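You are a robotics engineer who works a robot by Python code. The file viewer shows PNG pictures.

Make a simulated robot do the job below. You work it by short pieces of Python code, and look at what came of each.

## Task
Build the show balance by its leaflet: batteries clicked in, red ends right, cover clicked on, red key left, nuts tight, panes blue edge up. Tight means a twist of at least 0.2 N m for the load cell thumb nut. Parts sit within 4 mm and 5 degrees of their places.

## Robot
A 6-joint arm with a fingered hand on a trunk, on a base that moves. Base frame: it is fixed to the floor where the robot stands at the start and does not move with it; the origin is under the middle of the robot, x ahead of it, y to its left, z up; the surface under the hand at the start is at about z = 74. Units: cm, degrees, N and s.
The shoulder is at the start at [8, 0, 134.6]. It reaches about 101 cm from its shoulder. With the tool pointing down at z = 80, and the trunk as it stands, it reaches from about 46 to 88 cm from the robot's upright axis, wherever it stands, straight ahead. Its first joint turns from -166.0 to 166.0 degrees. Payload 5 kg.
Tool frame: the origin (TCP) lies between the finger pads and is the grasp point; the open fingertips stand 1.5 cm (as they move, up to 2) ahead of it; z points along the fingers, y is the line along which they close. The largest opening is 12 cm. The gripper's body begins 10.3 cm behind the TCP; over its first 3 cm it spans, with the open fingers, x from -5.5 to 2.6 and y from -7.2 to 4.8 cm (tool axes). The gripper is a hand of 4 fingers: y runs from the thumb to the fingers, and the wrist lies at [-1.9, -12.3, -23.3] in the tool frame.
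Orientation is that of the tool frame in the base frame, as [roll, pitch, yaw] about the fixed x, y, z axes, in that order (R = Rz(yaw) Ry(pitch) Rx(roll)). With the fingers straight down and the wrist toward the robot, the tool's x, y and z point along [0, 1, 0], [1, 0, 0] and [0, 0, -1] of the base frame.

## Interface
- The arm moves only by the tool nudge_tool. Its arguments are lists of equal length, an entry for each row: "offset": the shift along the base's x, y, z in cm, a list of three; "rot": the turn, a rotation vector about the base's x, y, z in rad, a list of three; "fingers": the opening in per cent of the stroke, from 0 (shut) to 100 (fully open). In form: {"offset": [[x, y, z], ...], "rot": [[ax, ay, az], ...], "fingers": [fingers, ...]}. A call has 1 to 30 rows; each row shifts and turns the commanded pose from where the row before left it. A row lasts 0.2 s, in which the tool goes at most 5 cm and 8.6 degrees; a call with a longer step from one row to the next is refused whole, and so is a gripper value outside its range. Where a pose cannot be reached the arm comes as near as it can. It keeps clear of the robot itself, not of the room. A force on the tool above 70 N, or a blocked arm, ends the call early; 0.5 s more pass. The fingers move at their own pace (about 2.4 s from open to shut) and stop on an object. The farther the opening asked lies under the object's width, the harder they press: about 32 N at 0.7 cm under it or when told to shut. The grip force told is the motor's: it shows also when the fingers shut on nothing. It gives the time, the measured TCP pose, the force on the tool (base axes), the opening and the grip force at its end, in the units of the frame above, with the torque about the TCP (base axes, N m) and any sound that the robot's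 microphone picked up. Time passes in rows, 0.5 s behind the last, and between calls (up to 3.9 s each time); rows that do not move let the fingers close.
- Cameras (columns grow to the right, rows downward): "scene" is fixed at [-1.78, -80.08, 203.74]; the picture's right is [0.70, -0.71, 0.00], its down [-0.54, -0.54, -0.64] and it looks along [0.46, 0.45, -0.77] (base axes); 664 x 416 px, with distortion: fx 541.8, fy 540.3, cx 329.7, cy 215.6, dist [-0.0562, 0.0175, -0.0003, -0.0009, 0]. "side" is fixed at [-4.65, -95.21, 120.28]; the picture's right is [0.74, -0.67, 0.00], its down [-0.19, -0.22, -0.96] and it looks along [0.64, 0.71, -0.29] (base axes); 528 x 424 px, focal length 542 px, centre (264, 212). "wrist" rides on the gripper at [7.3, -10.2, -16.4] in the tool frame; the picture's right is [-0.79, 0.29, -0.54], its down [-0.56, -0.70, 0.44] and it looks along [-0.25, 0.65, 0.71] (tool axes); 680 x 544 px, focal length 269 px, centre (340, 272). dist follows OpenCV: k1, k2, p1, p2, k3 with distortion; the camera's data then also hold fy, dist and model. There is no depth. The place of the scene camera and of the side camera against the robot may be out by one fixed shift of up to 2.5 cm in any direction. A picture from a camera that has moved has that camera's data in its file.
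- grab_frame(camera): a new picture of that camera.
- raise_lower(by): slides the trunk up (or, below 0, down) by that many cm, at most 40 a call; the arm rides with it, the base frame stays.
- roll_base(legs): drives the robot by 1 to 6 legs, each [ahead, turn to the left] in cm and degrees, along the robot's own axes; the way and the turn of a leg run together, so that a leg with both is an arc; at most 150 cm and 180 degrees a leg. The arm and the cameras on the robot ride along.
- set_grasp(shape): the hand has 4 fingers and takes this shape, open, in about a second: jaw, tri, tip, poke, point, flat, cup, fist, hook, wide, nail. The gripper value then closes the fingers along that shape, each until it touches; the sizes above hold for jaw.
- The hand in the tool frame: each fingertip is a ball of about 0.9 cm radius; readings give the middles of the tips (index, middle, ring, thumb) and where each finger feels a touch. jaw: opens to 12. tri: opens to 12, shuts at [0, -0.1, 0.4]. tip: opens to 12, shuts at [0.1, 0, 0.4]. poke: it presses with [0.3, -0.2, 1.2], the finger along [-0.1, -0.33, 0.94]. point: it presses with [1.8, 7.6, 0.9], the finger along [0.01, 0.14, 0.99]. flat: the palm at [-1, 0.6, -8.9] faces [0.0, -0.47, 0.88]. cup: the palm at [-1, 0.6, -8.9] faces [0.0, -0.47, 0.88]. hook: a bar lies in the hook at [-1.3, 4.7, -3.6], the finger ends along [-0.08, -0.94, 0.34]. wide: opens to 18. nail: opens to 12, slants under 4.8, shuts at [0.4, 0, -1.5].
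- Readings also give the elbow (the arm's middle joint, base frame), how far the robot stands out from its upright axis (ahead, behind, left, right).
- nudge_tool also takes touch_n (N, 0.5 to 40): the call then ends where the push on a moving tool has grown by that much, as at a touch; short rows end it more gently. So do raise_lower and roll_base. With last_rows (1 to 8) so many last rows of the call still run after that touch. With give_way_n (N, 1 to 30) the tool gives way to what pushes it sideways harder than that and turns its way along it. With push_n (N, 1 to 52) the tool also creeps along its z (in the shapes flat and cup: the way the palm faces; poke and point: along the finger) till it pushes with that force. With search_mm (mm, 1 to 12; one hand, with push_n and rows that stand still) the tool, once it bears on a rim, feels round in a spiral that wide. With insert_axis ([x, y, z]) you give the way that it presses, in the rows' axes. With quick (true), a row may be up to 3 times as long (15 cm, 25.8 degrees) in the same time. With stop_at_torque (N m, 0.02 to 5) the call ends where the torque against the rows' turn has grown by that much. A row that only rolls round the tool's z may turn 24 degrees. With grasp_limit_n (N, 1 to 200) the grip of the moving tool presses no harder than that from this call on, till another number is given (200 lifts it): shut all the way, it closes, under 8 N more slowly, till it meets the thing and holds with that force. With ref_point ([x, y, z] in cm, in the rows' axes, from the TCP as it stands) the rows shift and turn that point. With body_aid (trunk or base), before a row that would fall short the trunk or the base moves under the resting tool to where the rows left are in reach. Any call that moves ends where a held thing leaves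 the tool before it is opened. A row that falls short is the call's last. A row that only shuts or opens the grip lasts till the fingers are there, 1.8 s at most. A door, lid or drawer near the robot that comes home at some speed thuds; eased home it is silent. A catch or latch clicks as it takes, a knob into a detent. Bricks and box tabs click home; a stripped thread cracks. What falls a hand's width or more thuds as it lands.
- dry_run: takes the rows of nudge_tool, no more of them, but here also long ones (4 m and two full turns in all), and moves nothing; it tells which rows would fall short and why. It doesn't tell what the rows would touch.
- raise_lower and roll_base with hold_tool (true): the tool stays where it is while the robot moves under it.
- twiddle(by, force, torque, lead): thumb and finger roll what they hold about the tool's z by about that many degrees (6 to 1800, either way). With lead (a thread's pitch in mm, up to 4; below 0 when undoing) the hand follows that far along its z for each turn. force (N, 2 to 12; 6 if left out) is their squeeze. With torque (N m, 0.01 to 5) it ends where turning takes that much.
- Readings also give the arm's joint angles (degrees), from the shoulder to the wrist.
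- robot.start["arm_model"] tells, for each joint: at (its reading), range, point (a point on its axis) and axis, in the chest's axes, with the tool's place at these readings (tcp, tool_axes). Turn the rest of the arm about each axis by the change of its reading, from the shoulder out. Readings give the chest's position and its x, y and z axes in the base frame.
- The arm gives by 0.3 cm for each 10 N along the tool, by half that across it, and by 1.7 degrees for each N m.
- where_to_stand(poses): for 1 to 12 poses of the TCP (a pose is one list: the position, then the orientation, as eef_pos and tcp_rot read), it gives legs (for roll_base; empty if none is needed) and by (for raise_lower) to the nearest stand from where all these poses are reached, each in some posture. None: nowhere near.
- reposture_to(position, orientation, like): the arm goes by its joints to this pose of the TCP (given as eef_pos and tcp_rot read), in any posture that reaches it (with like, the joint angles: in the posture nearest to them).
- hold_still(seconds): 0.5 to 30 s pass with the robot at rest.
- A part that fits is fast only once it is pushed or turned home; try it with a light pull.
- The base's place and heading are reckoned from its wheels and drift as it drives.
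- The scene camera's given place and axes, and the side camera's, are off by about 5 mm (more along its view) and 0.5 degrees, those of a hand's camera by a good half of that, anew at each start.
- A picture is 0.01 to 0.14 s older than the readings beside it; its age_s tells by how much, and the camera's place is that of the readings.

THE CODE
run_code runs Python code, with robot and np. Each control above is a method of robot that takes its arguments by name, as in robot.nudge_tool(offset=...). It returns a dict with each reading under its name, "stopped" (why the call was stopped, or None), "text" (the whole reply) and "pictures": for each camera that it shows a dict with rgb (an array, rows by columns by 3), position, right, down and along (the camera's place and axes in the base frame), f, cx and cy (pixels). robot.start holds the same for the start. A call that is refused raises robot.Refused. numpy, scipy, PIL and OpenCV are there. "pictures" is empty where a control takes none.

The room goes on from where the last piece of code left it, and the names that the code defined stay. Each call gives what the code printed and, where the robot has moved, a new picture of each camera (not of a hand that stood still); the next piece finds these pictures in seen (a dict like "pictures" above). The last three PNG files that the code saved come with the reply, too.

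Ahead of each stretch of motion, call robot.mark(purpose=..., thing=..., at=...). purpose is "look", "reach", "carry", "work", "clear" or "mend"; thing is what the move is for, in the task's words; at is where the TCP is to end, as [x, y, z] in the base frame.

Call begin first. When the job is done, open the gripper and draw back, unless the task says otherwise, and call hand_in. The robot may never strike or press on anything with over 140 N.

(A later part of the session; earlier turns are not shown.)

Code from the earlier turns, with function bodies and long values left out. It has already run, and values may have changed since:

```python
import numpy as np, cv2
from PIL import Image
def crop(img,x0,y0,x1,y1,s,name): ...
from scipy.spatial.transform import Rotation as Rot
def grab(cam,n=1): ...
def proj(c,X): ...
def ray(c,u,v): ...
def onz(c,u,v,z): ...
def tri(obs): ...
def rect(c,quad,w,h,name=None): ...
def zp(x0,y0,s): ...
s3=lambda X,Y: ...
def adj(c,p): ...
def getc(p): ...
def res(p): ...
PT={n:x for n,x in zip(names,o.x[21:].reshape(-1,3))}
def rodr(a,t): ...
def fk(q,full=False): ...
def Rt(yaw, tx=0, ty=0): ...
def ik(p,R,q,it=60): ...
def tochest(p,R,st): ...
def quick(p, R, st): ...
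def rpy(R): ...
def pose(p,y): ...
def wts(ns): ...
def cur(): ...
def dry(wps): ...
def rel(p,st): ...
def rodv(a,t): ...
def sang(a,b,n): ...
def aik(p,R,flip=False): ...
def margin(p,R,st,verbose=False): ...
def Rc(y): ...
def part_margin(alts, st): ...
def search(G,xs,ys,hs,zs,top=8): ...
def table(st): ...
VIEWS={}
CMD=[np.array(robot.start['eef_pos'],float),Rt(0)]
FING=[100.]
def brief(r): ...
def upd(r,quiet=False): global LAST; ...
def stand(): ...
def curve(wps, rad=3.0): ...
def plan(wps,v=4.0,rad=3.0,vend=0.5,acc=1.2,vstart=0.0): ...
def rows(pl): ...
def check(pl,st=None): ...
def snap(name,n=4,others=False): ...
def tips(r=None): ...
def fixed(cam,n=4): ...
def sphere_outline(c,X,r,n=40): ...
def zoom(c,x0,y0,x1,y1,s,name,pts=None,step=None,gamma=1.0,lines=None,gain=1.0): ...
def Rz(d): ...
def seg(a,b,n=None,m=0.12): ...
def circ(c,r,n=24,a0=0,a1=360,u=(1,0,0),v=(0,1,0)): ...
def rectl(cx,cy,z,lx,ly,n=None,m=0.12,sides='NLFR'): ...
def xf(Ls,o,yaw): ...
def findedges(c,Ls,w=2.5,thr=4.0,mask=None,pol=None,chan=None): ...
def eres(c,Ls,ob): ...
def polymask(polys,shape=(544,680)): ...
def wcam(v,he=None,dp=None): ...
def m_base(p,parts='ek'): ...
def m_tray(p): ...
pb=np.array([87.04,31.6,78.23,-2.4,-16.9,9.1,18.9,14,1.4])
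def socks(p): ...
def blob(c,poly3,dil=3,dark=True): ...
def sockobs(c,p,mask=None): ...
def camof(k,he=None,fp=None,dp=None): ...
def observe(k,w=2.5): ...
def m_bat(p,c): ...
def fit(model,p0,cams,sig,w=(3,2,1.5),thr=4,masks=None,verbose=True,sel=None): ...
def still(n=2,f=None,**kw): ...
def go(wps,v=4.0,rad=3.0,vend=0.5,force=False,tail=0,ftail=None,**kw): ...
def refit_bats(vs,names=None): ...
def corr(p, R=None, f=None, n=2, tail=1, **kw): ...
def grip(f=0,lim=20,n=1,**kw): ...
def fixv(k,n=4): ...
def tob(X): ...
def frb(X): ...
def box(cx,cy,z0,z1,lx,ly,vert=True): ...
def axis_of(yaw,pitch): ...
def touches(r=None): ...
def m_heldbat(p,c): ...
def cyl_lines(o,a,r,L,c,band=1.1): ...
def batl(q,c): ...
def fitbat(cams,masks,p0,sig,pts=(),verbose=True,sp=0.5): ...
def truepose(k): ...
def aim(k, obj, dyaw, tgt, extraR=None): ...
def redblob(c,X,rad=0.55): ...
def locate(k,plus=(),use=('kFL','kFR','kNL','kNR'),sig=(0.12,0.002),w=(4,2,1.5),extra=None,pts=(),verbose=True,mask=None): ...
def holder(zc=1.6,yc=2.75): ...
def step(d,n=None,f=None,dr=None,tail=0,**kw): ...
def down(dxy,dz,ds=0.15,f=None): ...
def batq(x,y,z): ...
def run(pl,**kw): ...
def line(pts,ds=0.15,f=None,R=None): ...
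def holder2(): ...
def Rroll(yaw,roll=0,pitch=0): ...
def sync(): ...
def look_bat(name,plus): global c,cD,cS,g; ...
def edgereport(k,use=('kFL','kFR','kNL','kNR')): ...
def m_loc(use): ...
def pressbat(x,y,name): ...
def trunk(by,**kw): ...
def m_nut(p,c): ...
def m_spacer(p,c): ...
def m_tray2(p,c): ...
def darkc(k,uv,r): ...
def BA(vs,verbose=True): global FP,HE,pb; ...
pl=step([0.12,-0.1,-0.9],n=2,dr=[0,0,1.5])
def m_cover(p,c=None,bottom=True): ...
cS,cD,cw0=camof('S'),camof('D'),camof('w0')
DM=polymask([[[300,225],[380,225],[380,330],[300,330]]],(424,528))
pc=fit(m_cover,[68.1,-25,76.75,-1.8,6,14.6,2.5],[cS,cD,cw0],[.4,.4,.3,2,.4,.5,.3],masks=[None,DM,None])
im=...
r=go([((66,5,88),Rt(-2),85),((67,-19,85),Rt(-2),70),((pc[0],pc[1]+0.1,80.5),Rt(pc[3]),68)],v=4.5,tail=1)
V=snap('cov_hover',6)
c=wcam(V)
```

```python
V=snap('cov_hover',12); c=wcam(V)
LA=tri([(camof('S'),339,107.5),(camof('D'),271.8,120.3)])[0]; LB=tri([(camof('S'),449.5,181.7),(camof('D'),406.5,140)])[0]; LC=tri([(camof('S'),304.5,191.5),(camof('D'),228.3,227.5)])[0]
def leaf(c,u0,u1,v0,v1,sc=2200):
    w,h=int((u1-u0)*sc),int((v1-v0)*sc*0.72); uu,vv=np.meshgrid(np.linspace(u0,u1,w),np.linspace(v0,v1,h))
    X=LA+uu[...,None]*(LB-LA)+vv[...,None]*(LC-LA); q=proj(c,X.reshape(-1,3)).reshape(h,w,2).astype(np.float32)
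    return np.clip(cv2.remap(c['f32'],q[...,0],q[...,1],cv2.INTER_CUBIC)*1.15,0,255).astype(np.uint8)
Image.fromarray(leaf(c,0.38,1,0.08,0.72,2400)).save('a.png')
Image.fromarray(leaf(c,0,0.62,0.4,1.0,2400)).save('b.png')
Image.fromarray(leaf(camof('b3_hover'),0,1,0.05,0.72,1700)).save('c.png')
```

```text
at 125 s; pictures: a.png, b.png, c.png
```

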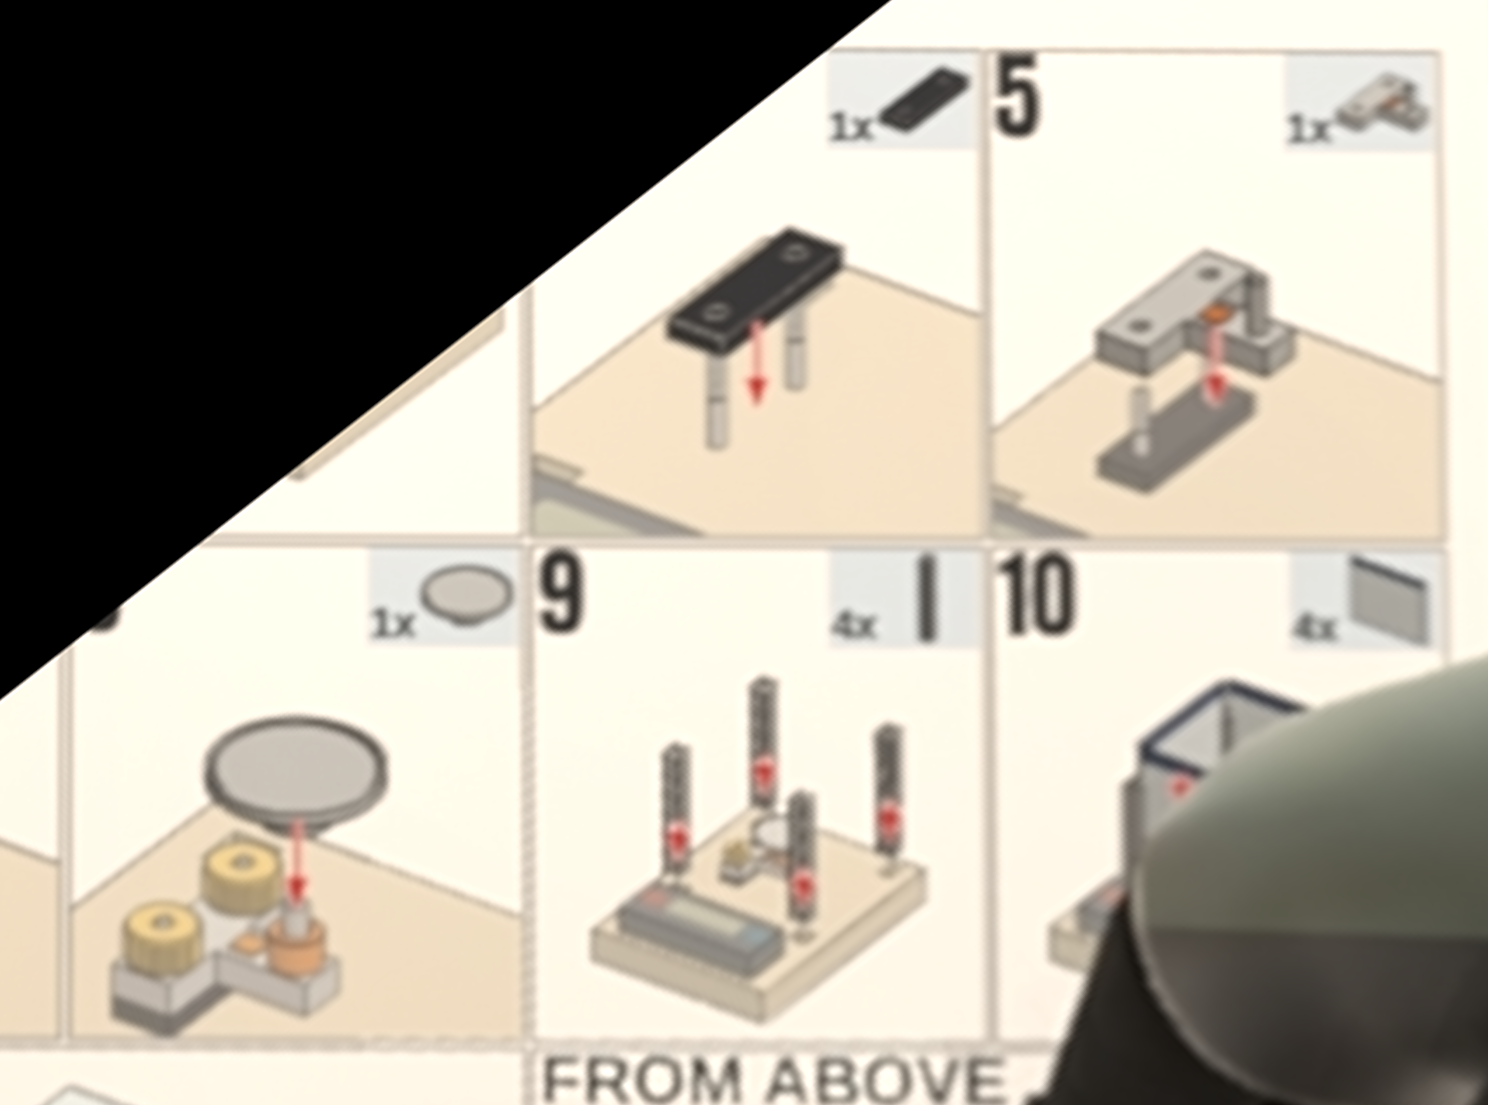

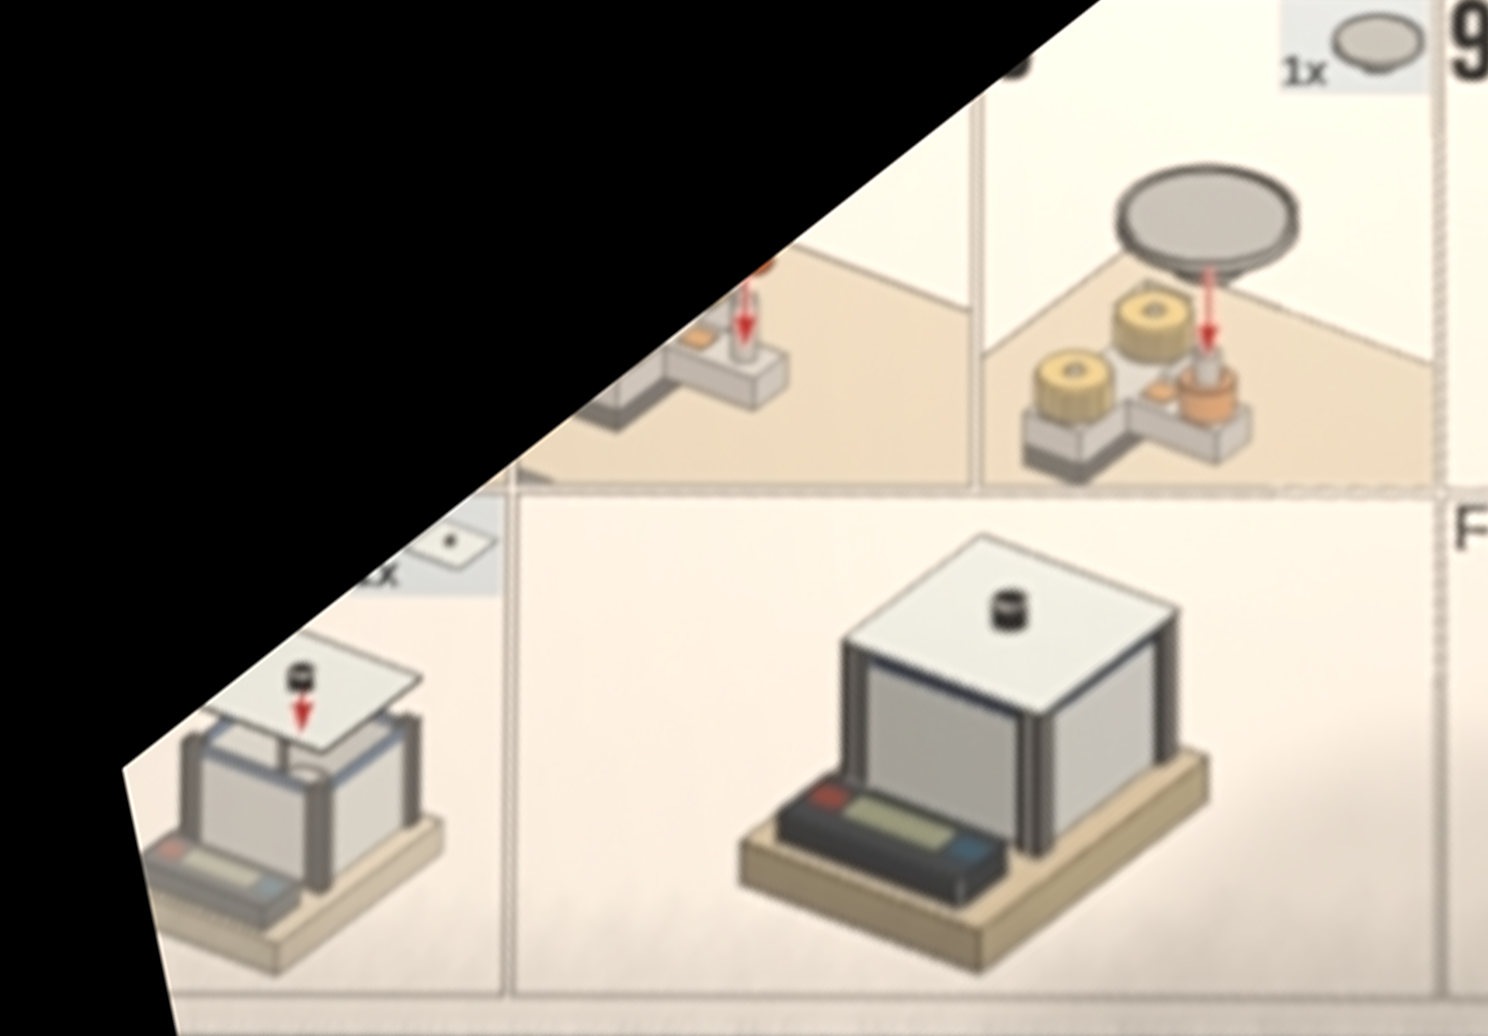

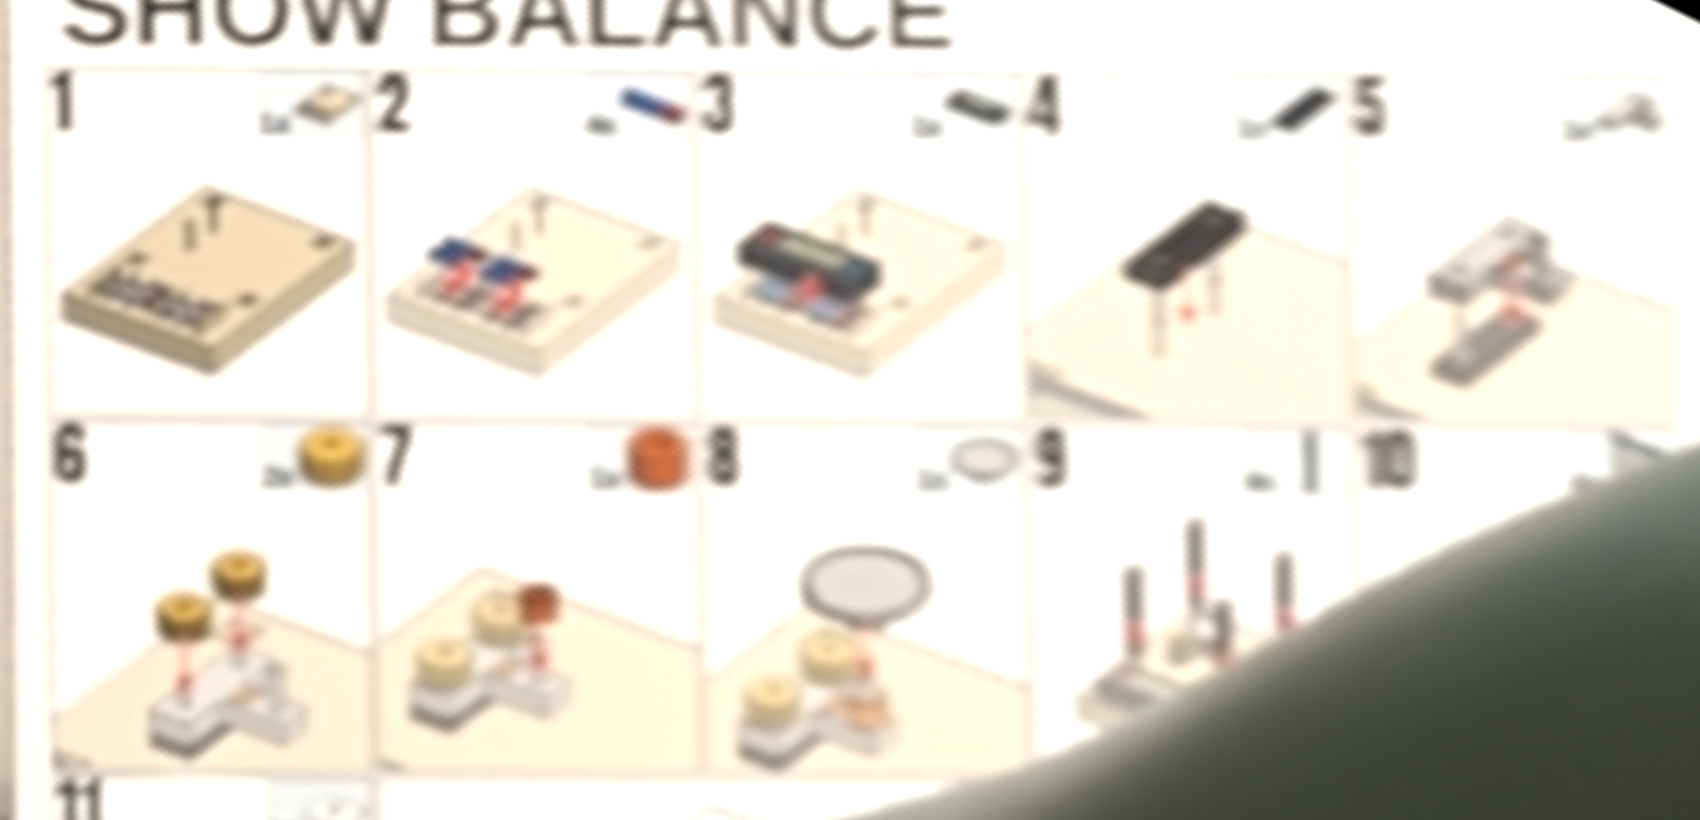

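```python
def m_cov2(p,c=None):
    x,y,z,yaw,W,L,H,kx,ky,kw,kl,dx,dw,dl=p
    Ls=m_cover(p,c)
    return Ls+xf(rectl(kx,ky,0.02,kw,kl,n=5,m=0.2)+rectl(kx,-ky,0.02,kw,kl,n=5,m=0.2)+rectl(dx,0,0.02,dw,dl,n=10,m=0.12),[x,y,z],yaw)
TM=polymask([[[680,262],[590,232],[520,222],[440,190],[405,200],[360,225],[325,270],[345,300],[365,320],[350,365],[335,378],[290,385],[290,420],[345,440],[400,425],[470,362],[520,440],[600,505],[680,544]]])
pc2=fit(m_cov2,list(pc)+[0.55,5.55,2.0,2.0,0.55,2.3,7.6],[c,camof('S'),camof('D'),camof('w0')],[.3,.3,.2,1,.2,.3,.2,.3,.3,.3,.3,.3,.3,.4],masks=[TM,None,DM,None],w=(4,2.5,1.5))
zoom(c,200,260,400,420,6,'a.png',gamma=0.7,lines=m_cov2(pc2,c));
r=go([((pc2[0]+0.05,pc2[1],76.4),Rt(pc2[3]),64)],v=2)
r=grip(0,25,2)
robot.mark(purpose='carry',thing='cover',at=[74.3,32.1,79.9])
r=go([(CMD[0]+[-0.3,0,3],CMD[1],0)],v=1.5,tail=1); print(r['fingertips'])
V=snap('cov_lift',6); c=wcam(V)
zoom(c,190,220,450,450,4.5,'b.png',gamma=0.7);
```

```text
fit [ 68.066 -24.869  76.768  -2.456   5.582  14.512   2.496   0.522   5.529
   1.854   3.454   0.547   2.446   7.594] sd [0.011 0.008 0.011 0.098 0.02  0.019 0.025 0.015 0.013 0.022 0.025 0.013
 0.016 0.022] n [102, 152, 61, 151] med [0.22, 0.08, 0.18, 0.25]
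rows 4 min margin 28.3 at 3; every row is in reach
t 126.3 pos [68.15, -24.85, 76.37] yaw -2.3 z [ 0.     0.002 -1.   ] F [-0.5, -0.2, 0.0] M [0.0, 0.04, -0.03] w 7.74 g 0.0 stop None
   >> joints allow a turn about the tool's z of: [110.0, -60.0]
   cmd [ 68.12 -24.87  76.4 ] err [ 0.03  0.02 -0.03]
t 128.0 pos [68.13, -24.84, 76.36] yaw -2.3 z [ 0.     0.002 -1.   ] F [-0.5, -0.1, 0.7] M [-0.02, 0.0, -0.02] w 5.1 g 25.3 stop None
   >> mean force: [-0.03, -0.1, 0.02]
   >> touch: [[1.11, 2.83, 0.46], [-1.17, 2.71, 0.42], -, [0.03, -2.99, 0.32]]
   >> joints allow a turn about the tool's z of: [110.0, -60.0]
[[1.13, 3.45, 0.42], [-1.21, 3.41, 0.4], [-3.22, -0.82, -6.97], [0.02, -3.61, 0.25]]
rows 4 min margin 30.1 at 0; every row is in reach
t 129.0 pos [67.75, -24.78, 79.48] yaw -2.3 z [ 0.002  0.002 -1.   ] F [0.6, 0.0, -0.6] M [0.01, 0.0, 0.01] w 4.82 g 24.6 stop None
   >> touch: [[1.1, 2.85, 0.44], [-1.15, 2.79, 0.51], -, [0.02, -2.89, 0.37]]
   >> joints allow a turn about the tool's z of: [120.0, -70.0]
   cmd [ 67.82 -24.87  79.4 ] err [-0.07  0.09  0.08]
[[1.09, 3.33, 0.52], [-1.13, 3.35, 0.5], [-3.35, -0.46, -7.61], [0.02, -3.61, 0.25]]
at 129 s; pictures: scene, wrist, side, a.png, b.png
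```

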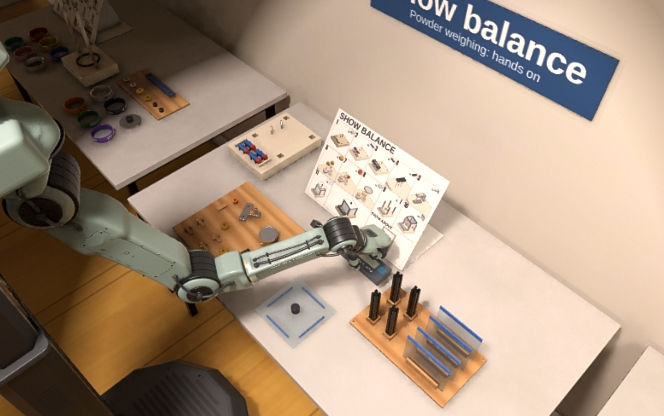

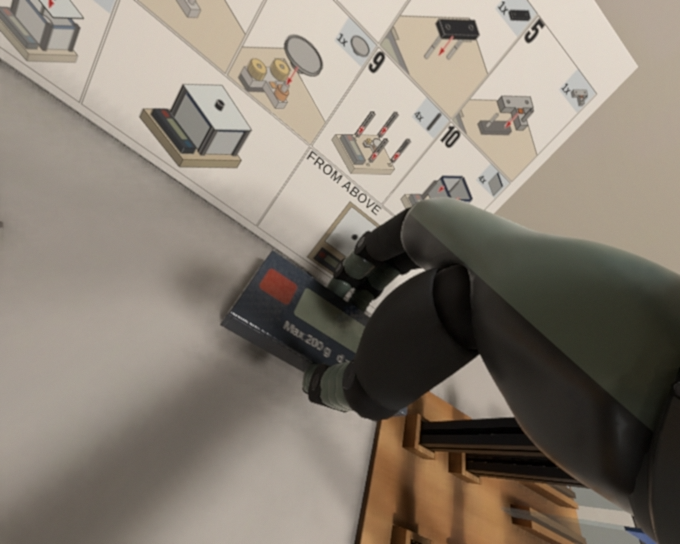

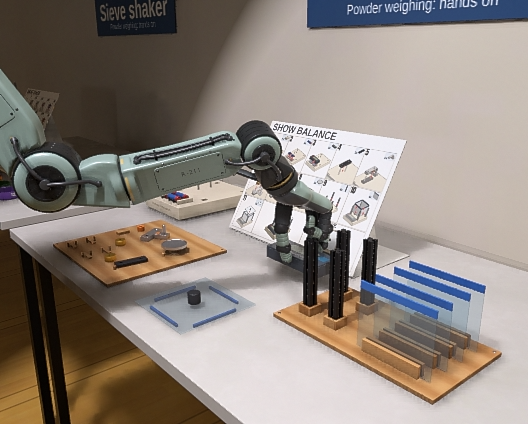

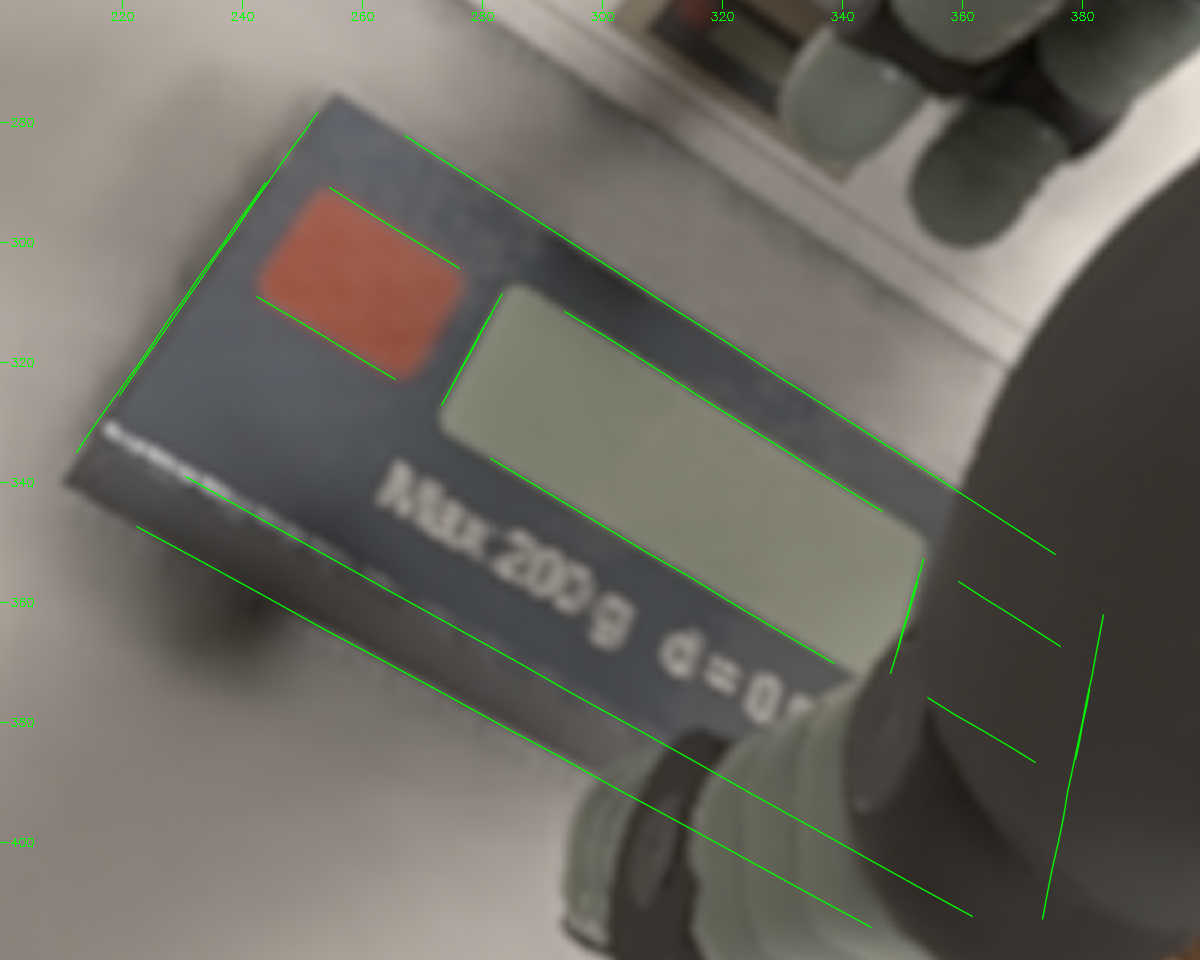

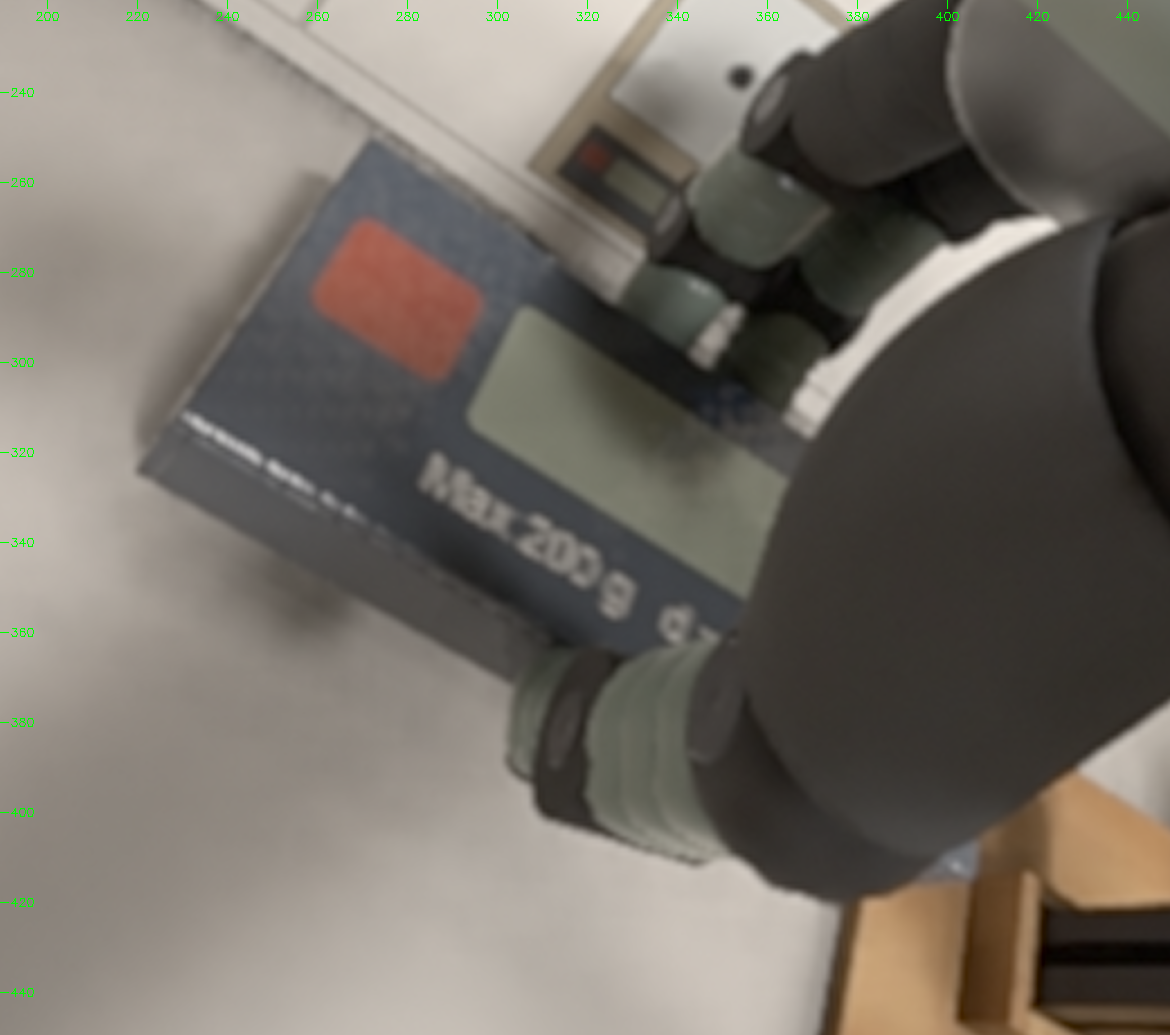

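```python
tg=frb([-13.2,0,4.6])
r=go([((67,-18,84),Rt(-2.5),0),((69,15,85),Rt(-2.7),0),(tg+[-1,-3,1.3],Rt(-2.8),0),(tg,Rt(-2.8),0)],v=4.5,tail=1); print(r['fingertips'])
V=snap('cov_over',8)
CM=polymask([[[680,262],[590,232],[520,222],[440,190],[405,200],[360,225],[325,270],[320,288],[372,318],[357,355],[330,360],[298,362],[298,395],[345,415],[400,422],[470,362],[520,440],[600,505],[680,544]]])
V['mask']=np.maximum(CM,polymask([[[272,245],[215,325],[400,425],[420,330]]]))
c=locate('cov_over',[])
def Rxyz(r,p,y): return Rz(y)@Rot.from_euler('xy',[r,p],degrees=True).as_matrix()
def m_cov6(p,c):
    x,y,z,yaw,rx,ry=p; cl=dict(position=(c['position']-[x,y,z])@Rxyz(rx,ry,yaw))
    Ls=m_cover([0,0,0,0,5.66,14.5,2.5],cl)+rectl(0.53,5.53,0.02,1.86,2.4,n=5,m=0.25)+rectl(0.55,0,0.02,2.45,7.6,n=10,m=0.12)
    return [L@Rxyz(rx,ry,yaw).T+[x,y,z] for L in Ls]
p,R=truepose('cov_over'); cD=fixv('D',6); cS=fixv('S',6)
q6=fit(m_cov6,[p[0]-0.05,p[1],p[2]+0.4,-2.9,0,0],[c],[.2,.2,.1,1,1,1],masks=[CM])
print(tob(q6[:3]).round(2),q6[3]-pb[3])
zoom(c,170,170,450,450,4.2,'a.png',gamma=0.7,lines=m_cov6(q6,c)+m_loc(['kNL','kFL']));
zoom(cD,135,165,215,220,13,'b.png',gamma=0.7,lines=m_cov6(q6,cD));
zoom(cS,220,120,290,180,15,'c.png',gamma=0.7,lines=m_cov6(q6,cS));
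```

```text
rows 18 min margin 17.2 at 16; every row is in reach
t 132.8 pos [74.45, 32.04, 82.72] yaw -2.7 z [-0.001  0.005 -1.   ] F [0.1, 0.7, -1.6] M [0.02, 0.0, 0.01] w 4.85 g 24.7 stop None
   >> touch: [[1.13, 2.76, 0.45], [-1.09, 2.79, 0.51], -, [-0.05, -2.9, 0.3]]
   >> joints allow a turn about the tool's z of: [40.0, -80.0]
   cmd [74.31 32.08 82.59] err [ 0.14 -0.04  0.13]
[[1.09, 3.33, 0.52], [-1.13, 3.35, 0.5], [-3.24, -0.53, -7.82], [0.02, -3.61, 0.25]]
loc cov_over [-0.01   0.059  0.03 ] [ 0.   -0.04 -0.11] sd [0.019 0.02  0.05 ] n 87 med 0.15 []
Traceback (most recent call last):
  File "code69", line 14, in <module>
    q6=fit(m_cov6,[p[0]-0.05,p[1],p[2]+0.4,-2.9,0,0],[c],[.2,.2,.1,1,1,1],masks=[CM])
  File "code18", line 87, in fit
    s=least_squares(f,p[free],loss='soft_l1',x_scale='jac'); p[free]=s.x
  File "code18", line 86, in f
    return np.concatenate([eres(c,model(q,c),o_)/0.4 for c,o_ in zip(cams,obs)]+[((q-p0)[free])/sig[free]])
                           ~~~~^^^^^^^^^^^^^^^^^
  File "code17", line 36, in eres
    p=proj(c,np.vstack(Ls)[ob[:,0].astype(int)]); return (p*ob[:,1:3]).sum(1)-ob[:,3]
             ~~~~~~~~~~~~~^^^^^^^^^^^^^^^^^^^^^
IndexError: index 130 is out of bounds for axis 0 with size 130
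at 133 s; pictures: scene, wrist, side
```

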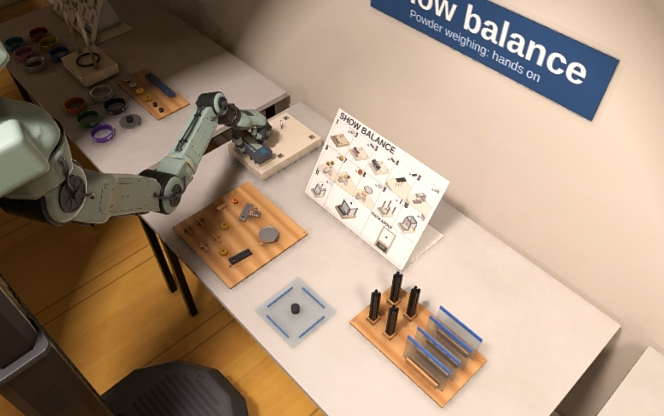

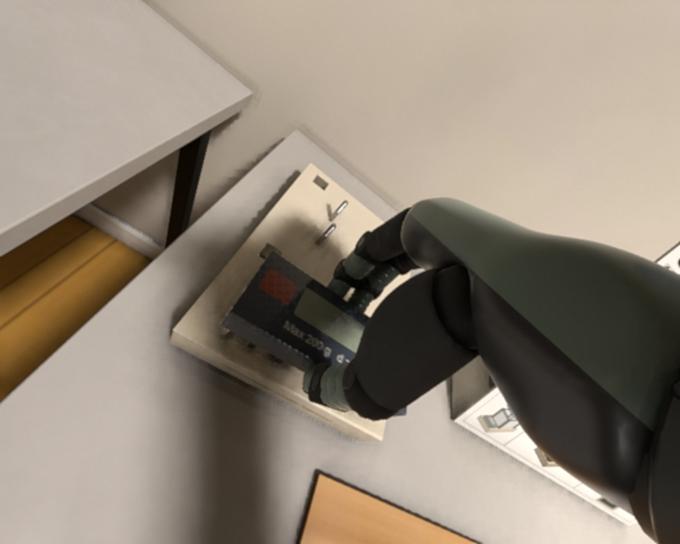

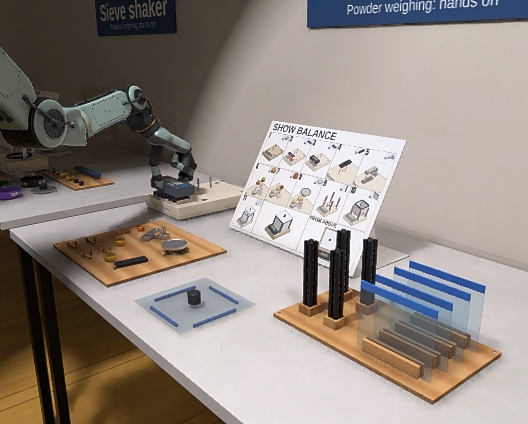

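```python
import inspect
print(cur()); print(CMD); print(list(VIEWS.keys())); print(pb)
```

```text
(array([74.45, 32.04, 82.72]), array([[ 0.0471058 ,  0.99888878, -0.00149674],
       [ 0.99887618, -0.04709725,  0.00531236],
       [ 0.00523596, -0.0017453 , -0.99998477]]))
[array([74.30686297, 32.08235331, 82.59491031]), array([[ 0.04884977,  0.99880614,  0.        ],
       [ 0.99880614, -0.04884977,  0.        ],
       [ 0.        ,  0.        , -1.        ]])]
['w0', 'b1_hover', 'b1_low', 'b1_grip', 'b1_open', 'b1_lift', 'b1_over', 'b1_near', 'b1_in', 'b1_rel', 'b1_press', 'b1_press2', 'tmp', 'b1_done', 'b2_hover', 'b2_over', 'b2_in', 'b2_rel', 'b2_p1', 'b3_hover', 'b3_over', 'b3_in', 'b3_rel', 'b4_hover', 'b4_high', 'b4_over', 'b4_in', 'cov_hover', 'cov_lift', 'cov_over']
[ 87.49007678  31.41686597  77.99491031  -2.88983234 -16.96542906
   9.07200033  19.07841397  13.99871552   1.5       ]
at 133 s; pictures: none, as the robot has not moved
```

```python
import dis
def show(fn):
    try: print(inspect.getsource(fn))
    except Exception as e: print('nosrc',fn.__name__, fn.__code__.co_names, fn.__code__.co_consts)
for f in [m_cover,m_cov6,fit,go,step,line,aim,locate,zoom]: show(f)
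print(VIEWS['cov_over'].keys())
c=camof('cov_over'); print(c.keys())
from PIL import Image
Image.fromarray(np.clip(VIEWS['cov_over']['rgb'],0,255).astype(np.uint8)).resize((1360,1088),Image.BICUBIC).save('/tmp/a.png')
```

```text
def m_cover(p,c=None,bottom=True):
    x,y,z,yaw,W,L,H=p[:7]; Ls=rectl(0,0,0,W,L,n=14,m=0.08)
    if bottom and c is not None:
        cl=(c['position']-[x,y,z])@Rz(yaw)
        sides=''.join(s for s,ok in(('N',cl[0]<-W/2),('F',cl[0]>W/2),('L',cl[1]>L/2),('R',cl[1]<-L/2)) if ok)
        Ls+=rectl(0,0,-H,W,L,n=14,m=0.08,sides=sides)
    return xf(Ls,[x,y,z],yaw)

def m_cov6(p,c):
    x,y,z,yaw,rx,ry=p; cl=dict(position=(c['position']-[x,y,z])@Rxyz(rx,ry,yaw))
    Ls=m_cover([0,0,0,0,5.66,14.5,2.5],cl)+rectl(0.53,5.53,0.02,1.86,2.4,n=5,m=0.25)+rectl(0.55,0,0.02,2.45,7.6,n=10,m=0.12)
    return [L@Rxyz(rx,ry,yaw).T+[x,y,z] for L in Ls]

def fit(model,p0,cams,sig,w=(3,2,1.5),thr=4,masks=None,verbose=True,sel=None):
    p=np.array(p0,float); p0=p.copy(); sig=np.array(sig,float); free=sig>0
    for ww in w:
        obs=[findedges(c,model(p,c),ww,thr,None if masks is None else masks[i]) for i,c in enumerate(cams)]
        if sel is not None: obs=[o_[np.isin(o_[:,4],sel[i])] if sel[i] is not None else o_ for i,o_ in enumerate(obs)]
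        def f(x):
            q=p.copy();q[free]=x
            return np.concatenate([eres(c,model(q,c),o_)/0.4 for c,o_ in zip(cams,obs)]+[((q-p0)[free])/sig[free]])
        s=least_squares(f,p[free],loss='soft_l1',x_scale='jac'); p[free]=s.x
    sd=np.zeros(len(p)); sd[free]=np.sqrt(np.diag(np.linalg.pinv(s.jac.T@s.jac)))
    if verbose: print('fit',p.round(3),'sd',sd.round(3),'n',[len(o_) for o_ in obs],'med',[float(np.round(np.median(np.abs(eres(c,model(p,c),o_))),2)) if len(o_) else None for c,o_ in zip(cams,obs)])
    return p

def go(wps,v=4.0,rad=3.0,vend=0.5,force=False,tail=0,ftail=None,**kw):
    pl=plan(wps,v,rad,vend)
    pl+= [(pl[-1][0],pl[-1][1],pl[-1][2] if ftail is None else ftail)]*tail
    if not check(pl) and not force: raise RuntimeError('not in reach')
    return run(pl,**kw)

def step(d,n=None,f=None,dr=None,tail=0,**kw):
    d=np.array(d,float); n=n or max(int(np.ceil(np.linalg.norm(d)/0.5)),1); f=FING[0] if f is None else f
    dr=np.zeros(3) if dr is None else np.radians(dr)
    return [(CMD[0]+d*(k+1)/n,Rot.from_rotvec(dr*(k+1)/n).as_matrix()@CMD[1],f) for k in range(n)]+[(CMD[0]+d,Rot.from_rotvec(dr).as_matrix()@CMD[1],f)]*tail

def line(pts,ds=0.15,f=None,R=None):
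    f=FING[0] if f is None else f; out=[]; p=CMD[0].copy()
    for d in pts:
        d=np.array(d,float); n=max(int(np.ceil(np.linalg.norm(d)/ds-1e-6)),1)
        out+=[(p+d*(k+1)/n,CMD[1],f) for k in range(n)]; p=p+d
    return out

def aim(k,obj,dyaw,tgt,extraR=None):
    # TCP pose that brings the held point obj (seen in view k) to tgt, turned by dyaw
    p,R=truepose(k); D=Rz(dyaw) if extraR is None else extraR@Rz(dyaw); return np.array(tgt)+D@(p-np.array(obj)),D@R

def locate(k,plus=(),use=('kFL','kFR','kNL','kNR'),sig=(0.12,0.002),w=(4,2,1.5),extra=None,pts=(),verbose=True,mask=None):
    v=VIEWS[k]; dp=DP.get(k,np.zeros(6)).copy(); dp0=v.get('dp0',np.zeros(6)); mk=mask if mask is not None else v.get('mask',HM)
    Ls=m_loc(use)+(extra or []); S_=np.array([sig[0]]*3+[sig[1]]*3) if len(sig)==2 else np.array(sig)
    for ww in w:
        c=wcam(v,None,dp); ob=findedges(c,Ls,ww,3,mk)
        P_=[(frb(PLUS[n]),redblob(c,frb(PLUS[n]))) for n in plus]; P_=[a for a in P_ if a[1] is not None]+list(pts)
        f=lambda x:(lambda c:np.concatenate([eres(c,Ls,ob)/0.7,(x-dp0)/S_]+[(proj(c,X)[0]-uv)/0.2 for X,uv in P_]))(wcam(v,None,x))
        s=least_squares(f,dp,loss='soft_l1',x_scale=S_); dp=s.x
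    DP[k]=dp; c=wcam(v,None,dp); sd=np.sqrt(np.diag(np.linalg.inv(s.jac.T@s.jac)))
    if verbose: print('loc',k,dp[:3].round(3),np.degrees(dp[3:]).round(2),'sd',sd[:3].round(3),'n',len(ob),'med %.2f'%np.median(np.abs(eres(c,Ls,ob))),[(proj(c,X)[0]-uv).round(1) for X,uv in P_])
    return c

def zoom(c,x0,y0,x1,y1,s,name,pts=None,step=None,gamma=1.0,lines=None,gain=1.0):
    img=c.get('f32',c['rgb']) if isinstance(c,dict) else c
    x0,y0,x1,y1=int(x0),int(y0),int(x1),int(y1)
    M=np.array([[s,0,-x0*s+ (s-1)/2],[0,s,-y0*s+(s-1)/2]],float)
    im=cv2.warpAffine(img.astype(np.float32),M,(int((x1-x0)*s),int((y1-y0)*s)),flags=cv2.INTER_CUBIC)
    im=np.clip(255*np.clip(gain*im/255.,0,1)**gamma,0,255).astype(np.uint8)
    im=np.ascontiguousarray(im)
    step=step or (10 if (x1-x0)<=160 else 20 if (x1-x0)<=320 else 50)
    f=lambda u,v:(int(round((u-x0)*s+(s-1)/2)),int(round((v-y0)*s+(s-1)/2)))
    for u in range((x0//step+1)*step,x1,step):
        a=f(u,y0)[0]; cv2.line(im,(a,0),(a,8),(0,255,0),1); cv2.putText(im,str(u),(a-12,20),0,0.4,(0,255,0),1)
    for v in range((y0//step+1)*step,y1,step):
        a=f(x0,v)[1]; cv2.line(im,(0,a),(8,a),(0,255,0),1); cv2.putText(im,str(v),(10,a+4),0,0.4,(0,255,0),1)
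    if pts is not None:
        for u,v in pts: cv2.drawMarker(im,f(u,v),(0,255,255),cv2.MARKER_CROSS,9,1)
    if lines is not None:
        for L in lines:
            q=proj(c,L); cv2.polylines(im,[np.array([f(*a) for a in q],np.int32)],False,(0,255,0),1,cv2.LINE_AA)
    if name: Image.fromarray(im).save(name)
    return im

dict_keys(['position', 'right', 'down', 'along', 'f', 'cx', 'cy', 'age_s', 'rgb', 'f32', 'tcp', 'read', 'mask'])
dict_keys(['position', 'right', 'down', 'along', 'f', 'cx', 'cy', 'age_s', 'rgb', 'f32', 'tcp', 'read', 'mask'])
at 133 s; pictures: a.png
```

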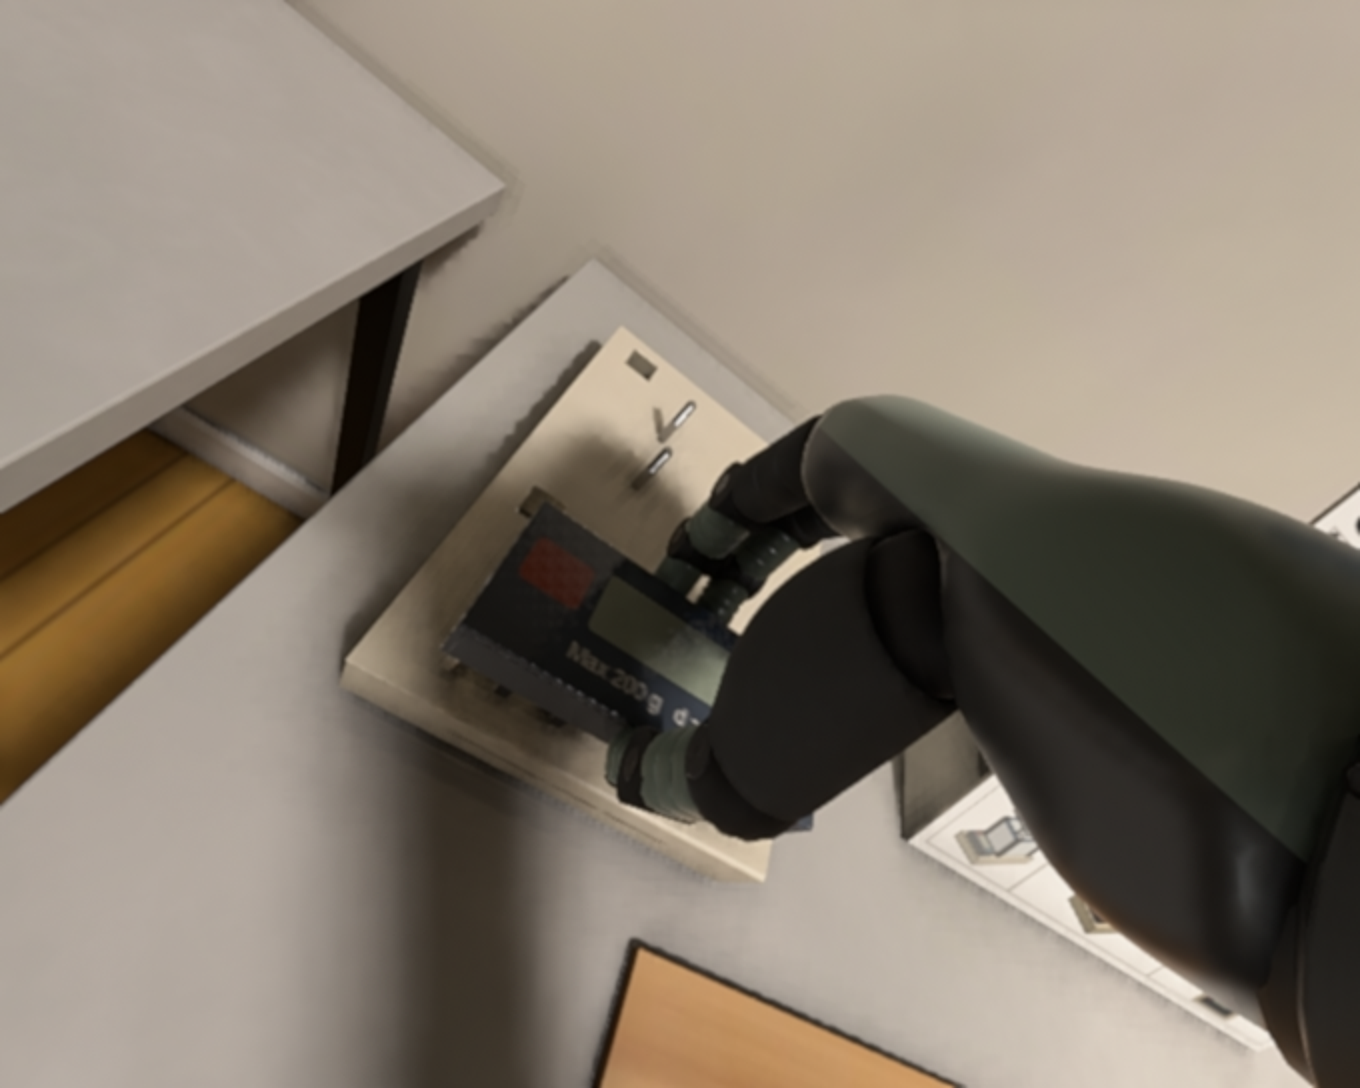

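```python
def m_cov6(p,c):
    x,y,z,yaw,rx,ry=p
    Ls=rectl(0,0,0,5.66,14.5,n=14,m=0.08)+rectl(0,0,-2.5,5.66,14.5,n=14,m=0.08,sides='N')+rectl(0.53,5.53,0.02,1.86,2.4,n=5,m=0.25)+rectl(0.55,0,0.02,2.45,7.6,n=10,m=0.12)
    return [L@Rxyz(rx,ry,yaw).T+[x,y,z] for L in Ls]
c=camof('cov_over'); pT,RT=truepose('cov_over'); print(pT,RT)
p0=[pT[0]-0.06,pT[1],pT[2]+0.4,-2.7,0,0]
pc=fit(m_cov6,p0,[c,cD,cS],[0.15,0.4,0.3,1.5,1.5,1.5],masks=[CM,None,None])
pc1=fit(m_cov6,p0,[c],[0.1,0.4,0.3,1.5,1.5,1.5],masks=[CM])
print(tob(pc[:3]),tob(pc1[:3]))
zoom(c,190,230,430,450,5,'/tmp/a.png',lines=m_cov6(pc,c),gamma=0.6)
u=proj(cD,np.array([pc[:3]]))[0]; zoom(cD,u[0]-60,u[1]-50,u[0]+60,u[1]+50,9,'/tmp/b.png',lines=m_cov6(pc,c),gamma=0.7)
u=proj(cS,np.array([pc[:3]]))[0]; zoom(cS,u[0]-60,u[1]-50,u[0]+60,u[1]+50,9,'/tmp/c.png',lines=m_cov6(pc,c),gamma=0.7)
```

```text
[74.43972454 32.09905743 82.75028912] [[ 4.90473272e-02  9.98796206e-01 -7.05924991e-04]
 [ 9.98782072e-01 -4.90428156e-02  5.40139525e-03]
 [ 5.36027254e-03 -9.69989226e-04 -9.99985163e-01]]
fit [74.269 31.984 83.026 -2.497  1.677  1.251] sd [0.016 0.007 0.021 0.184 0.22  0.391] n [69, 93, 79] med [0.27, 0.55, 0.57]
fit [74.296 31.97  83.012 -2.896  0.541  1.439] sd [0.026 0.008 0.045 0.258 0.451 0.415] n [69] med [0.21]
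[-13.2328644   -0.10036015   5.03157028] [-13.20547861  -0.11238774   5.01732381]
at 133 s; pictures: a.png, b.png, c.png
```

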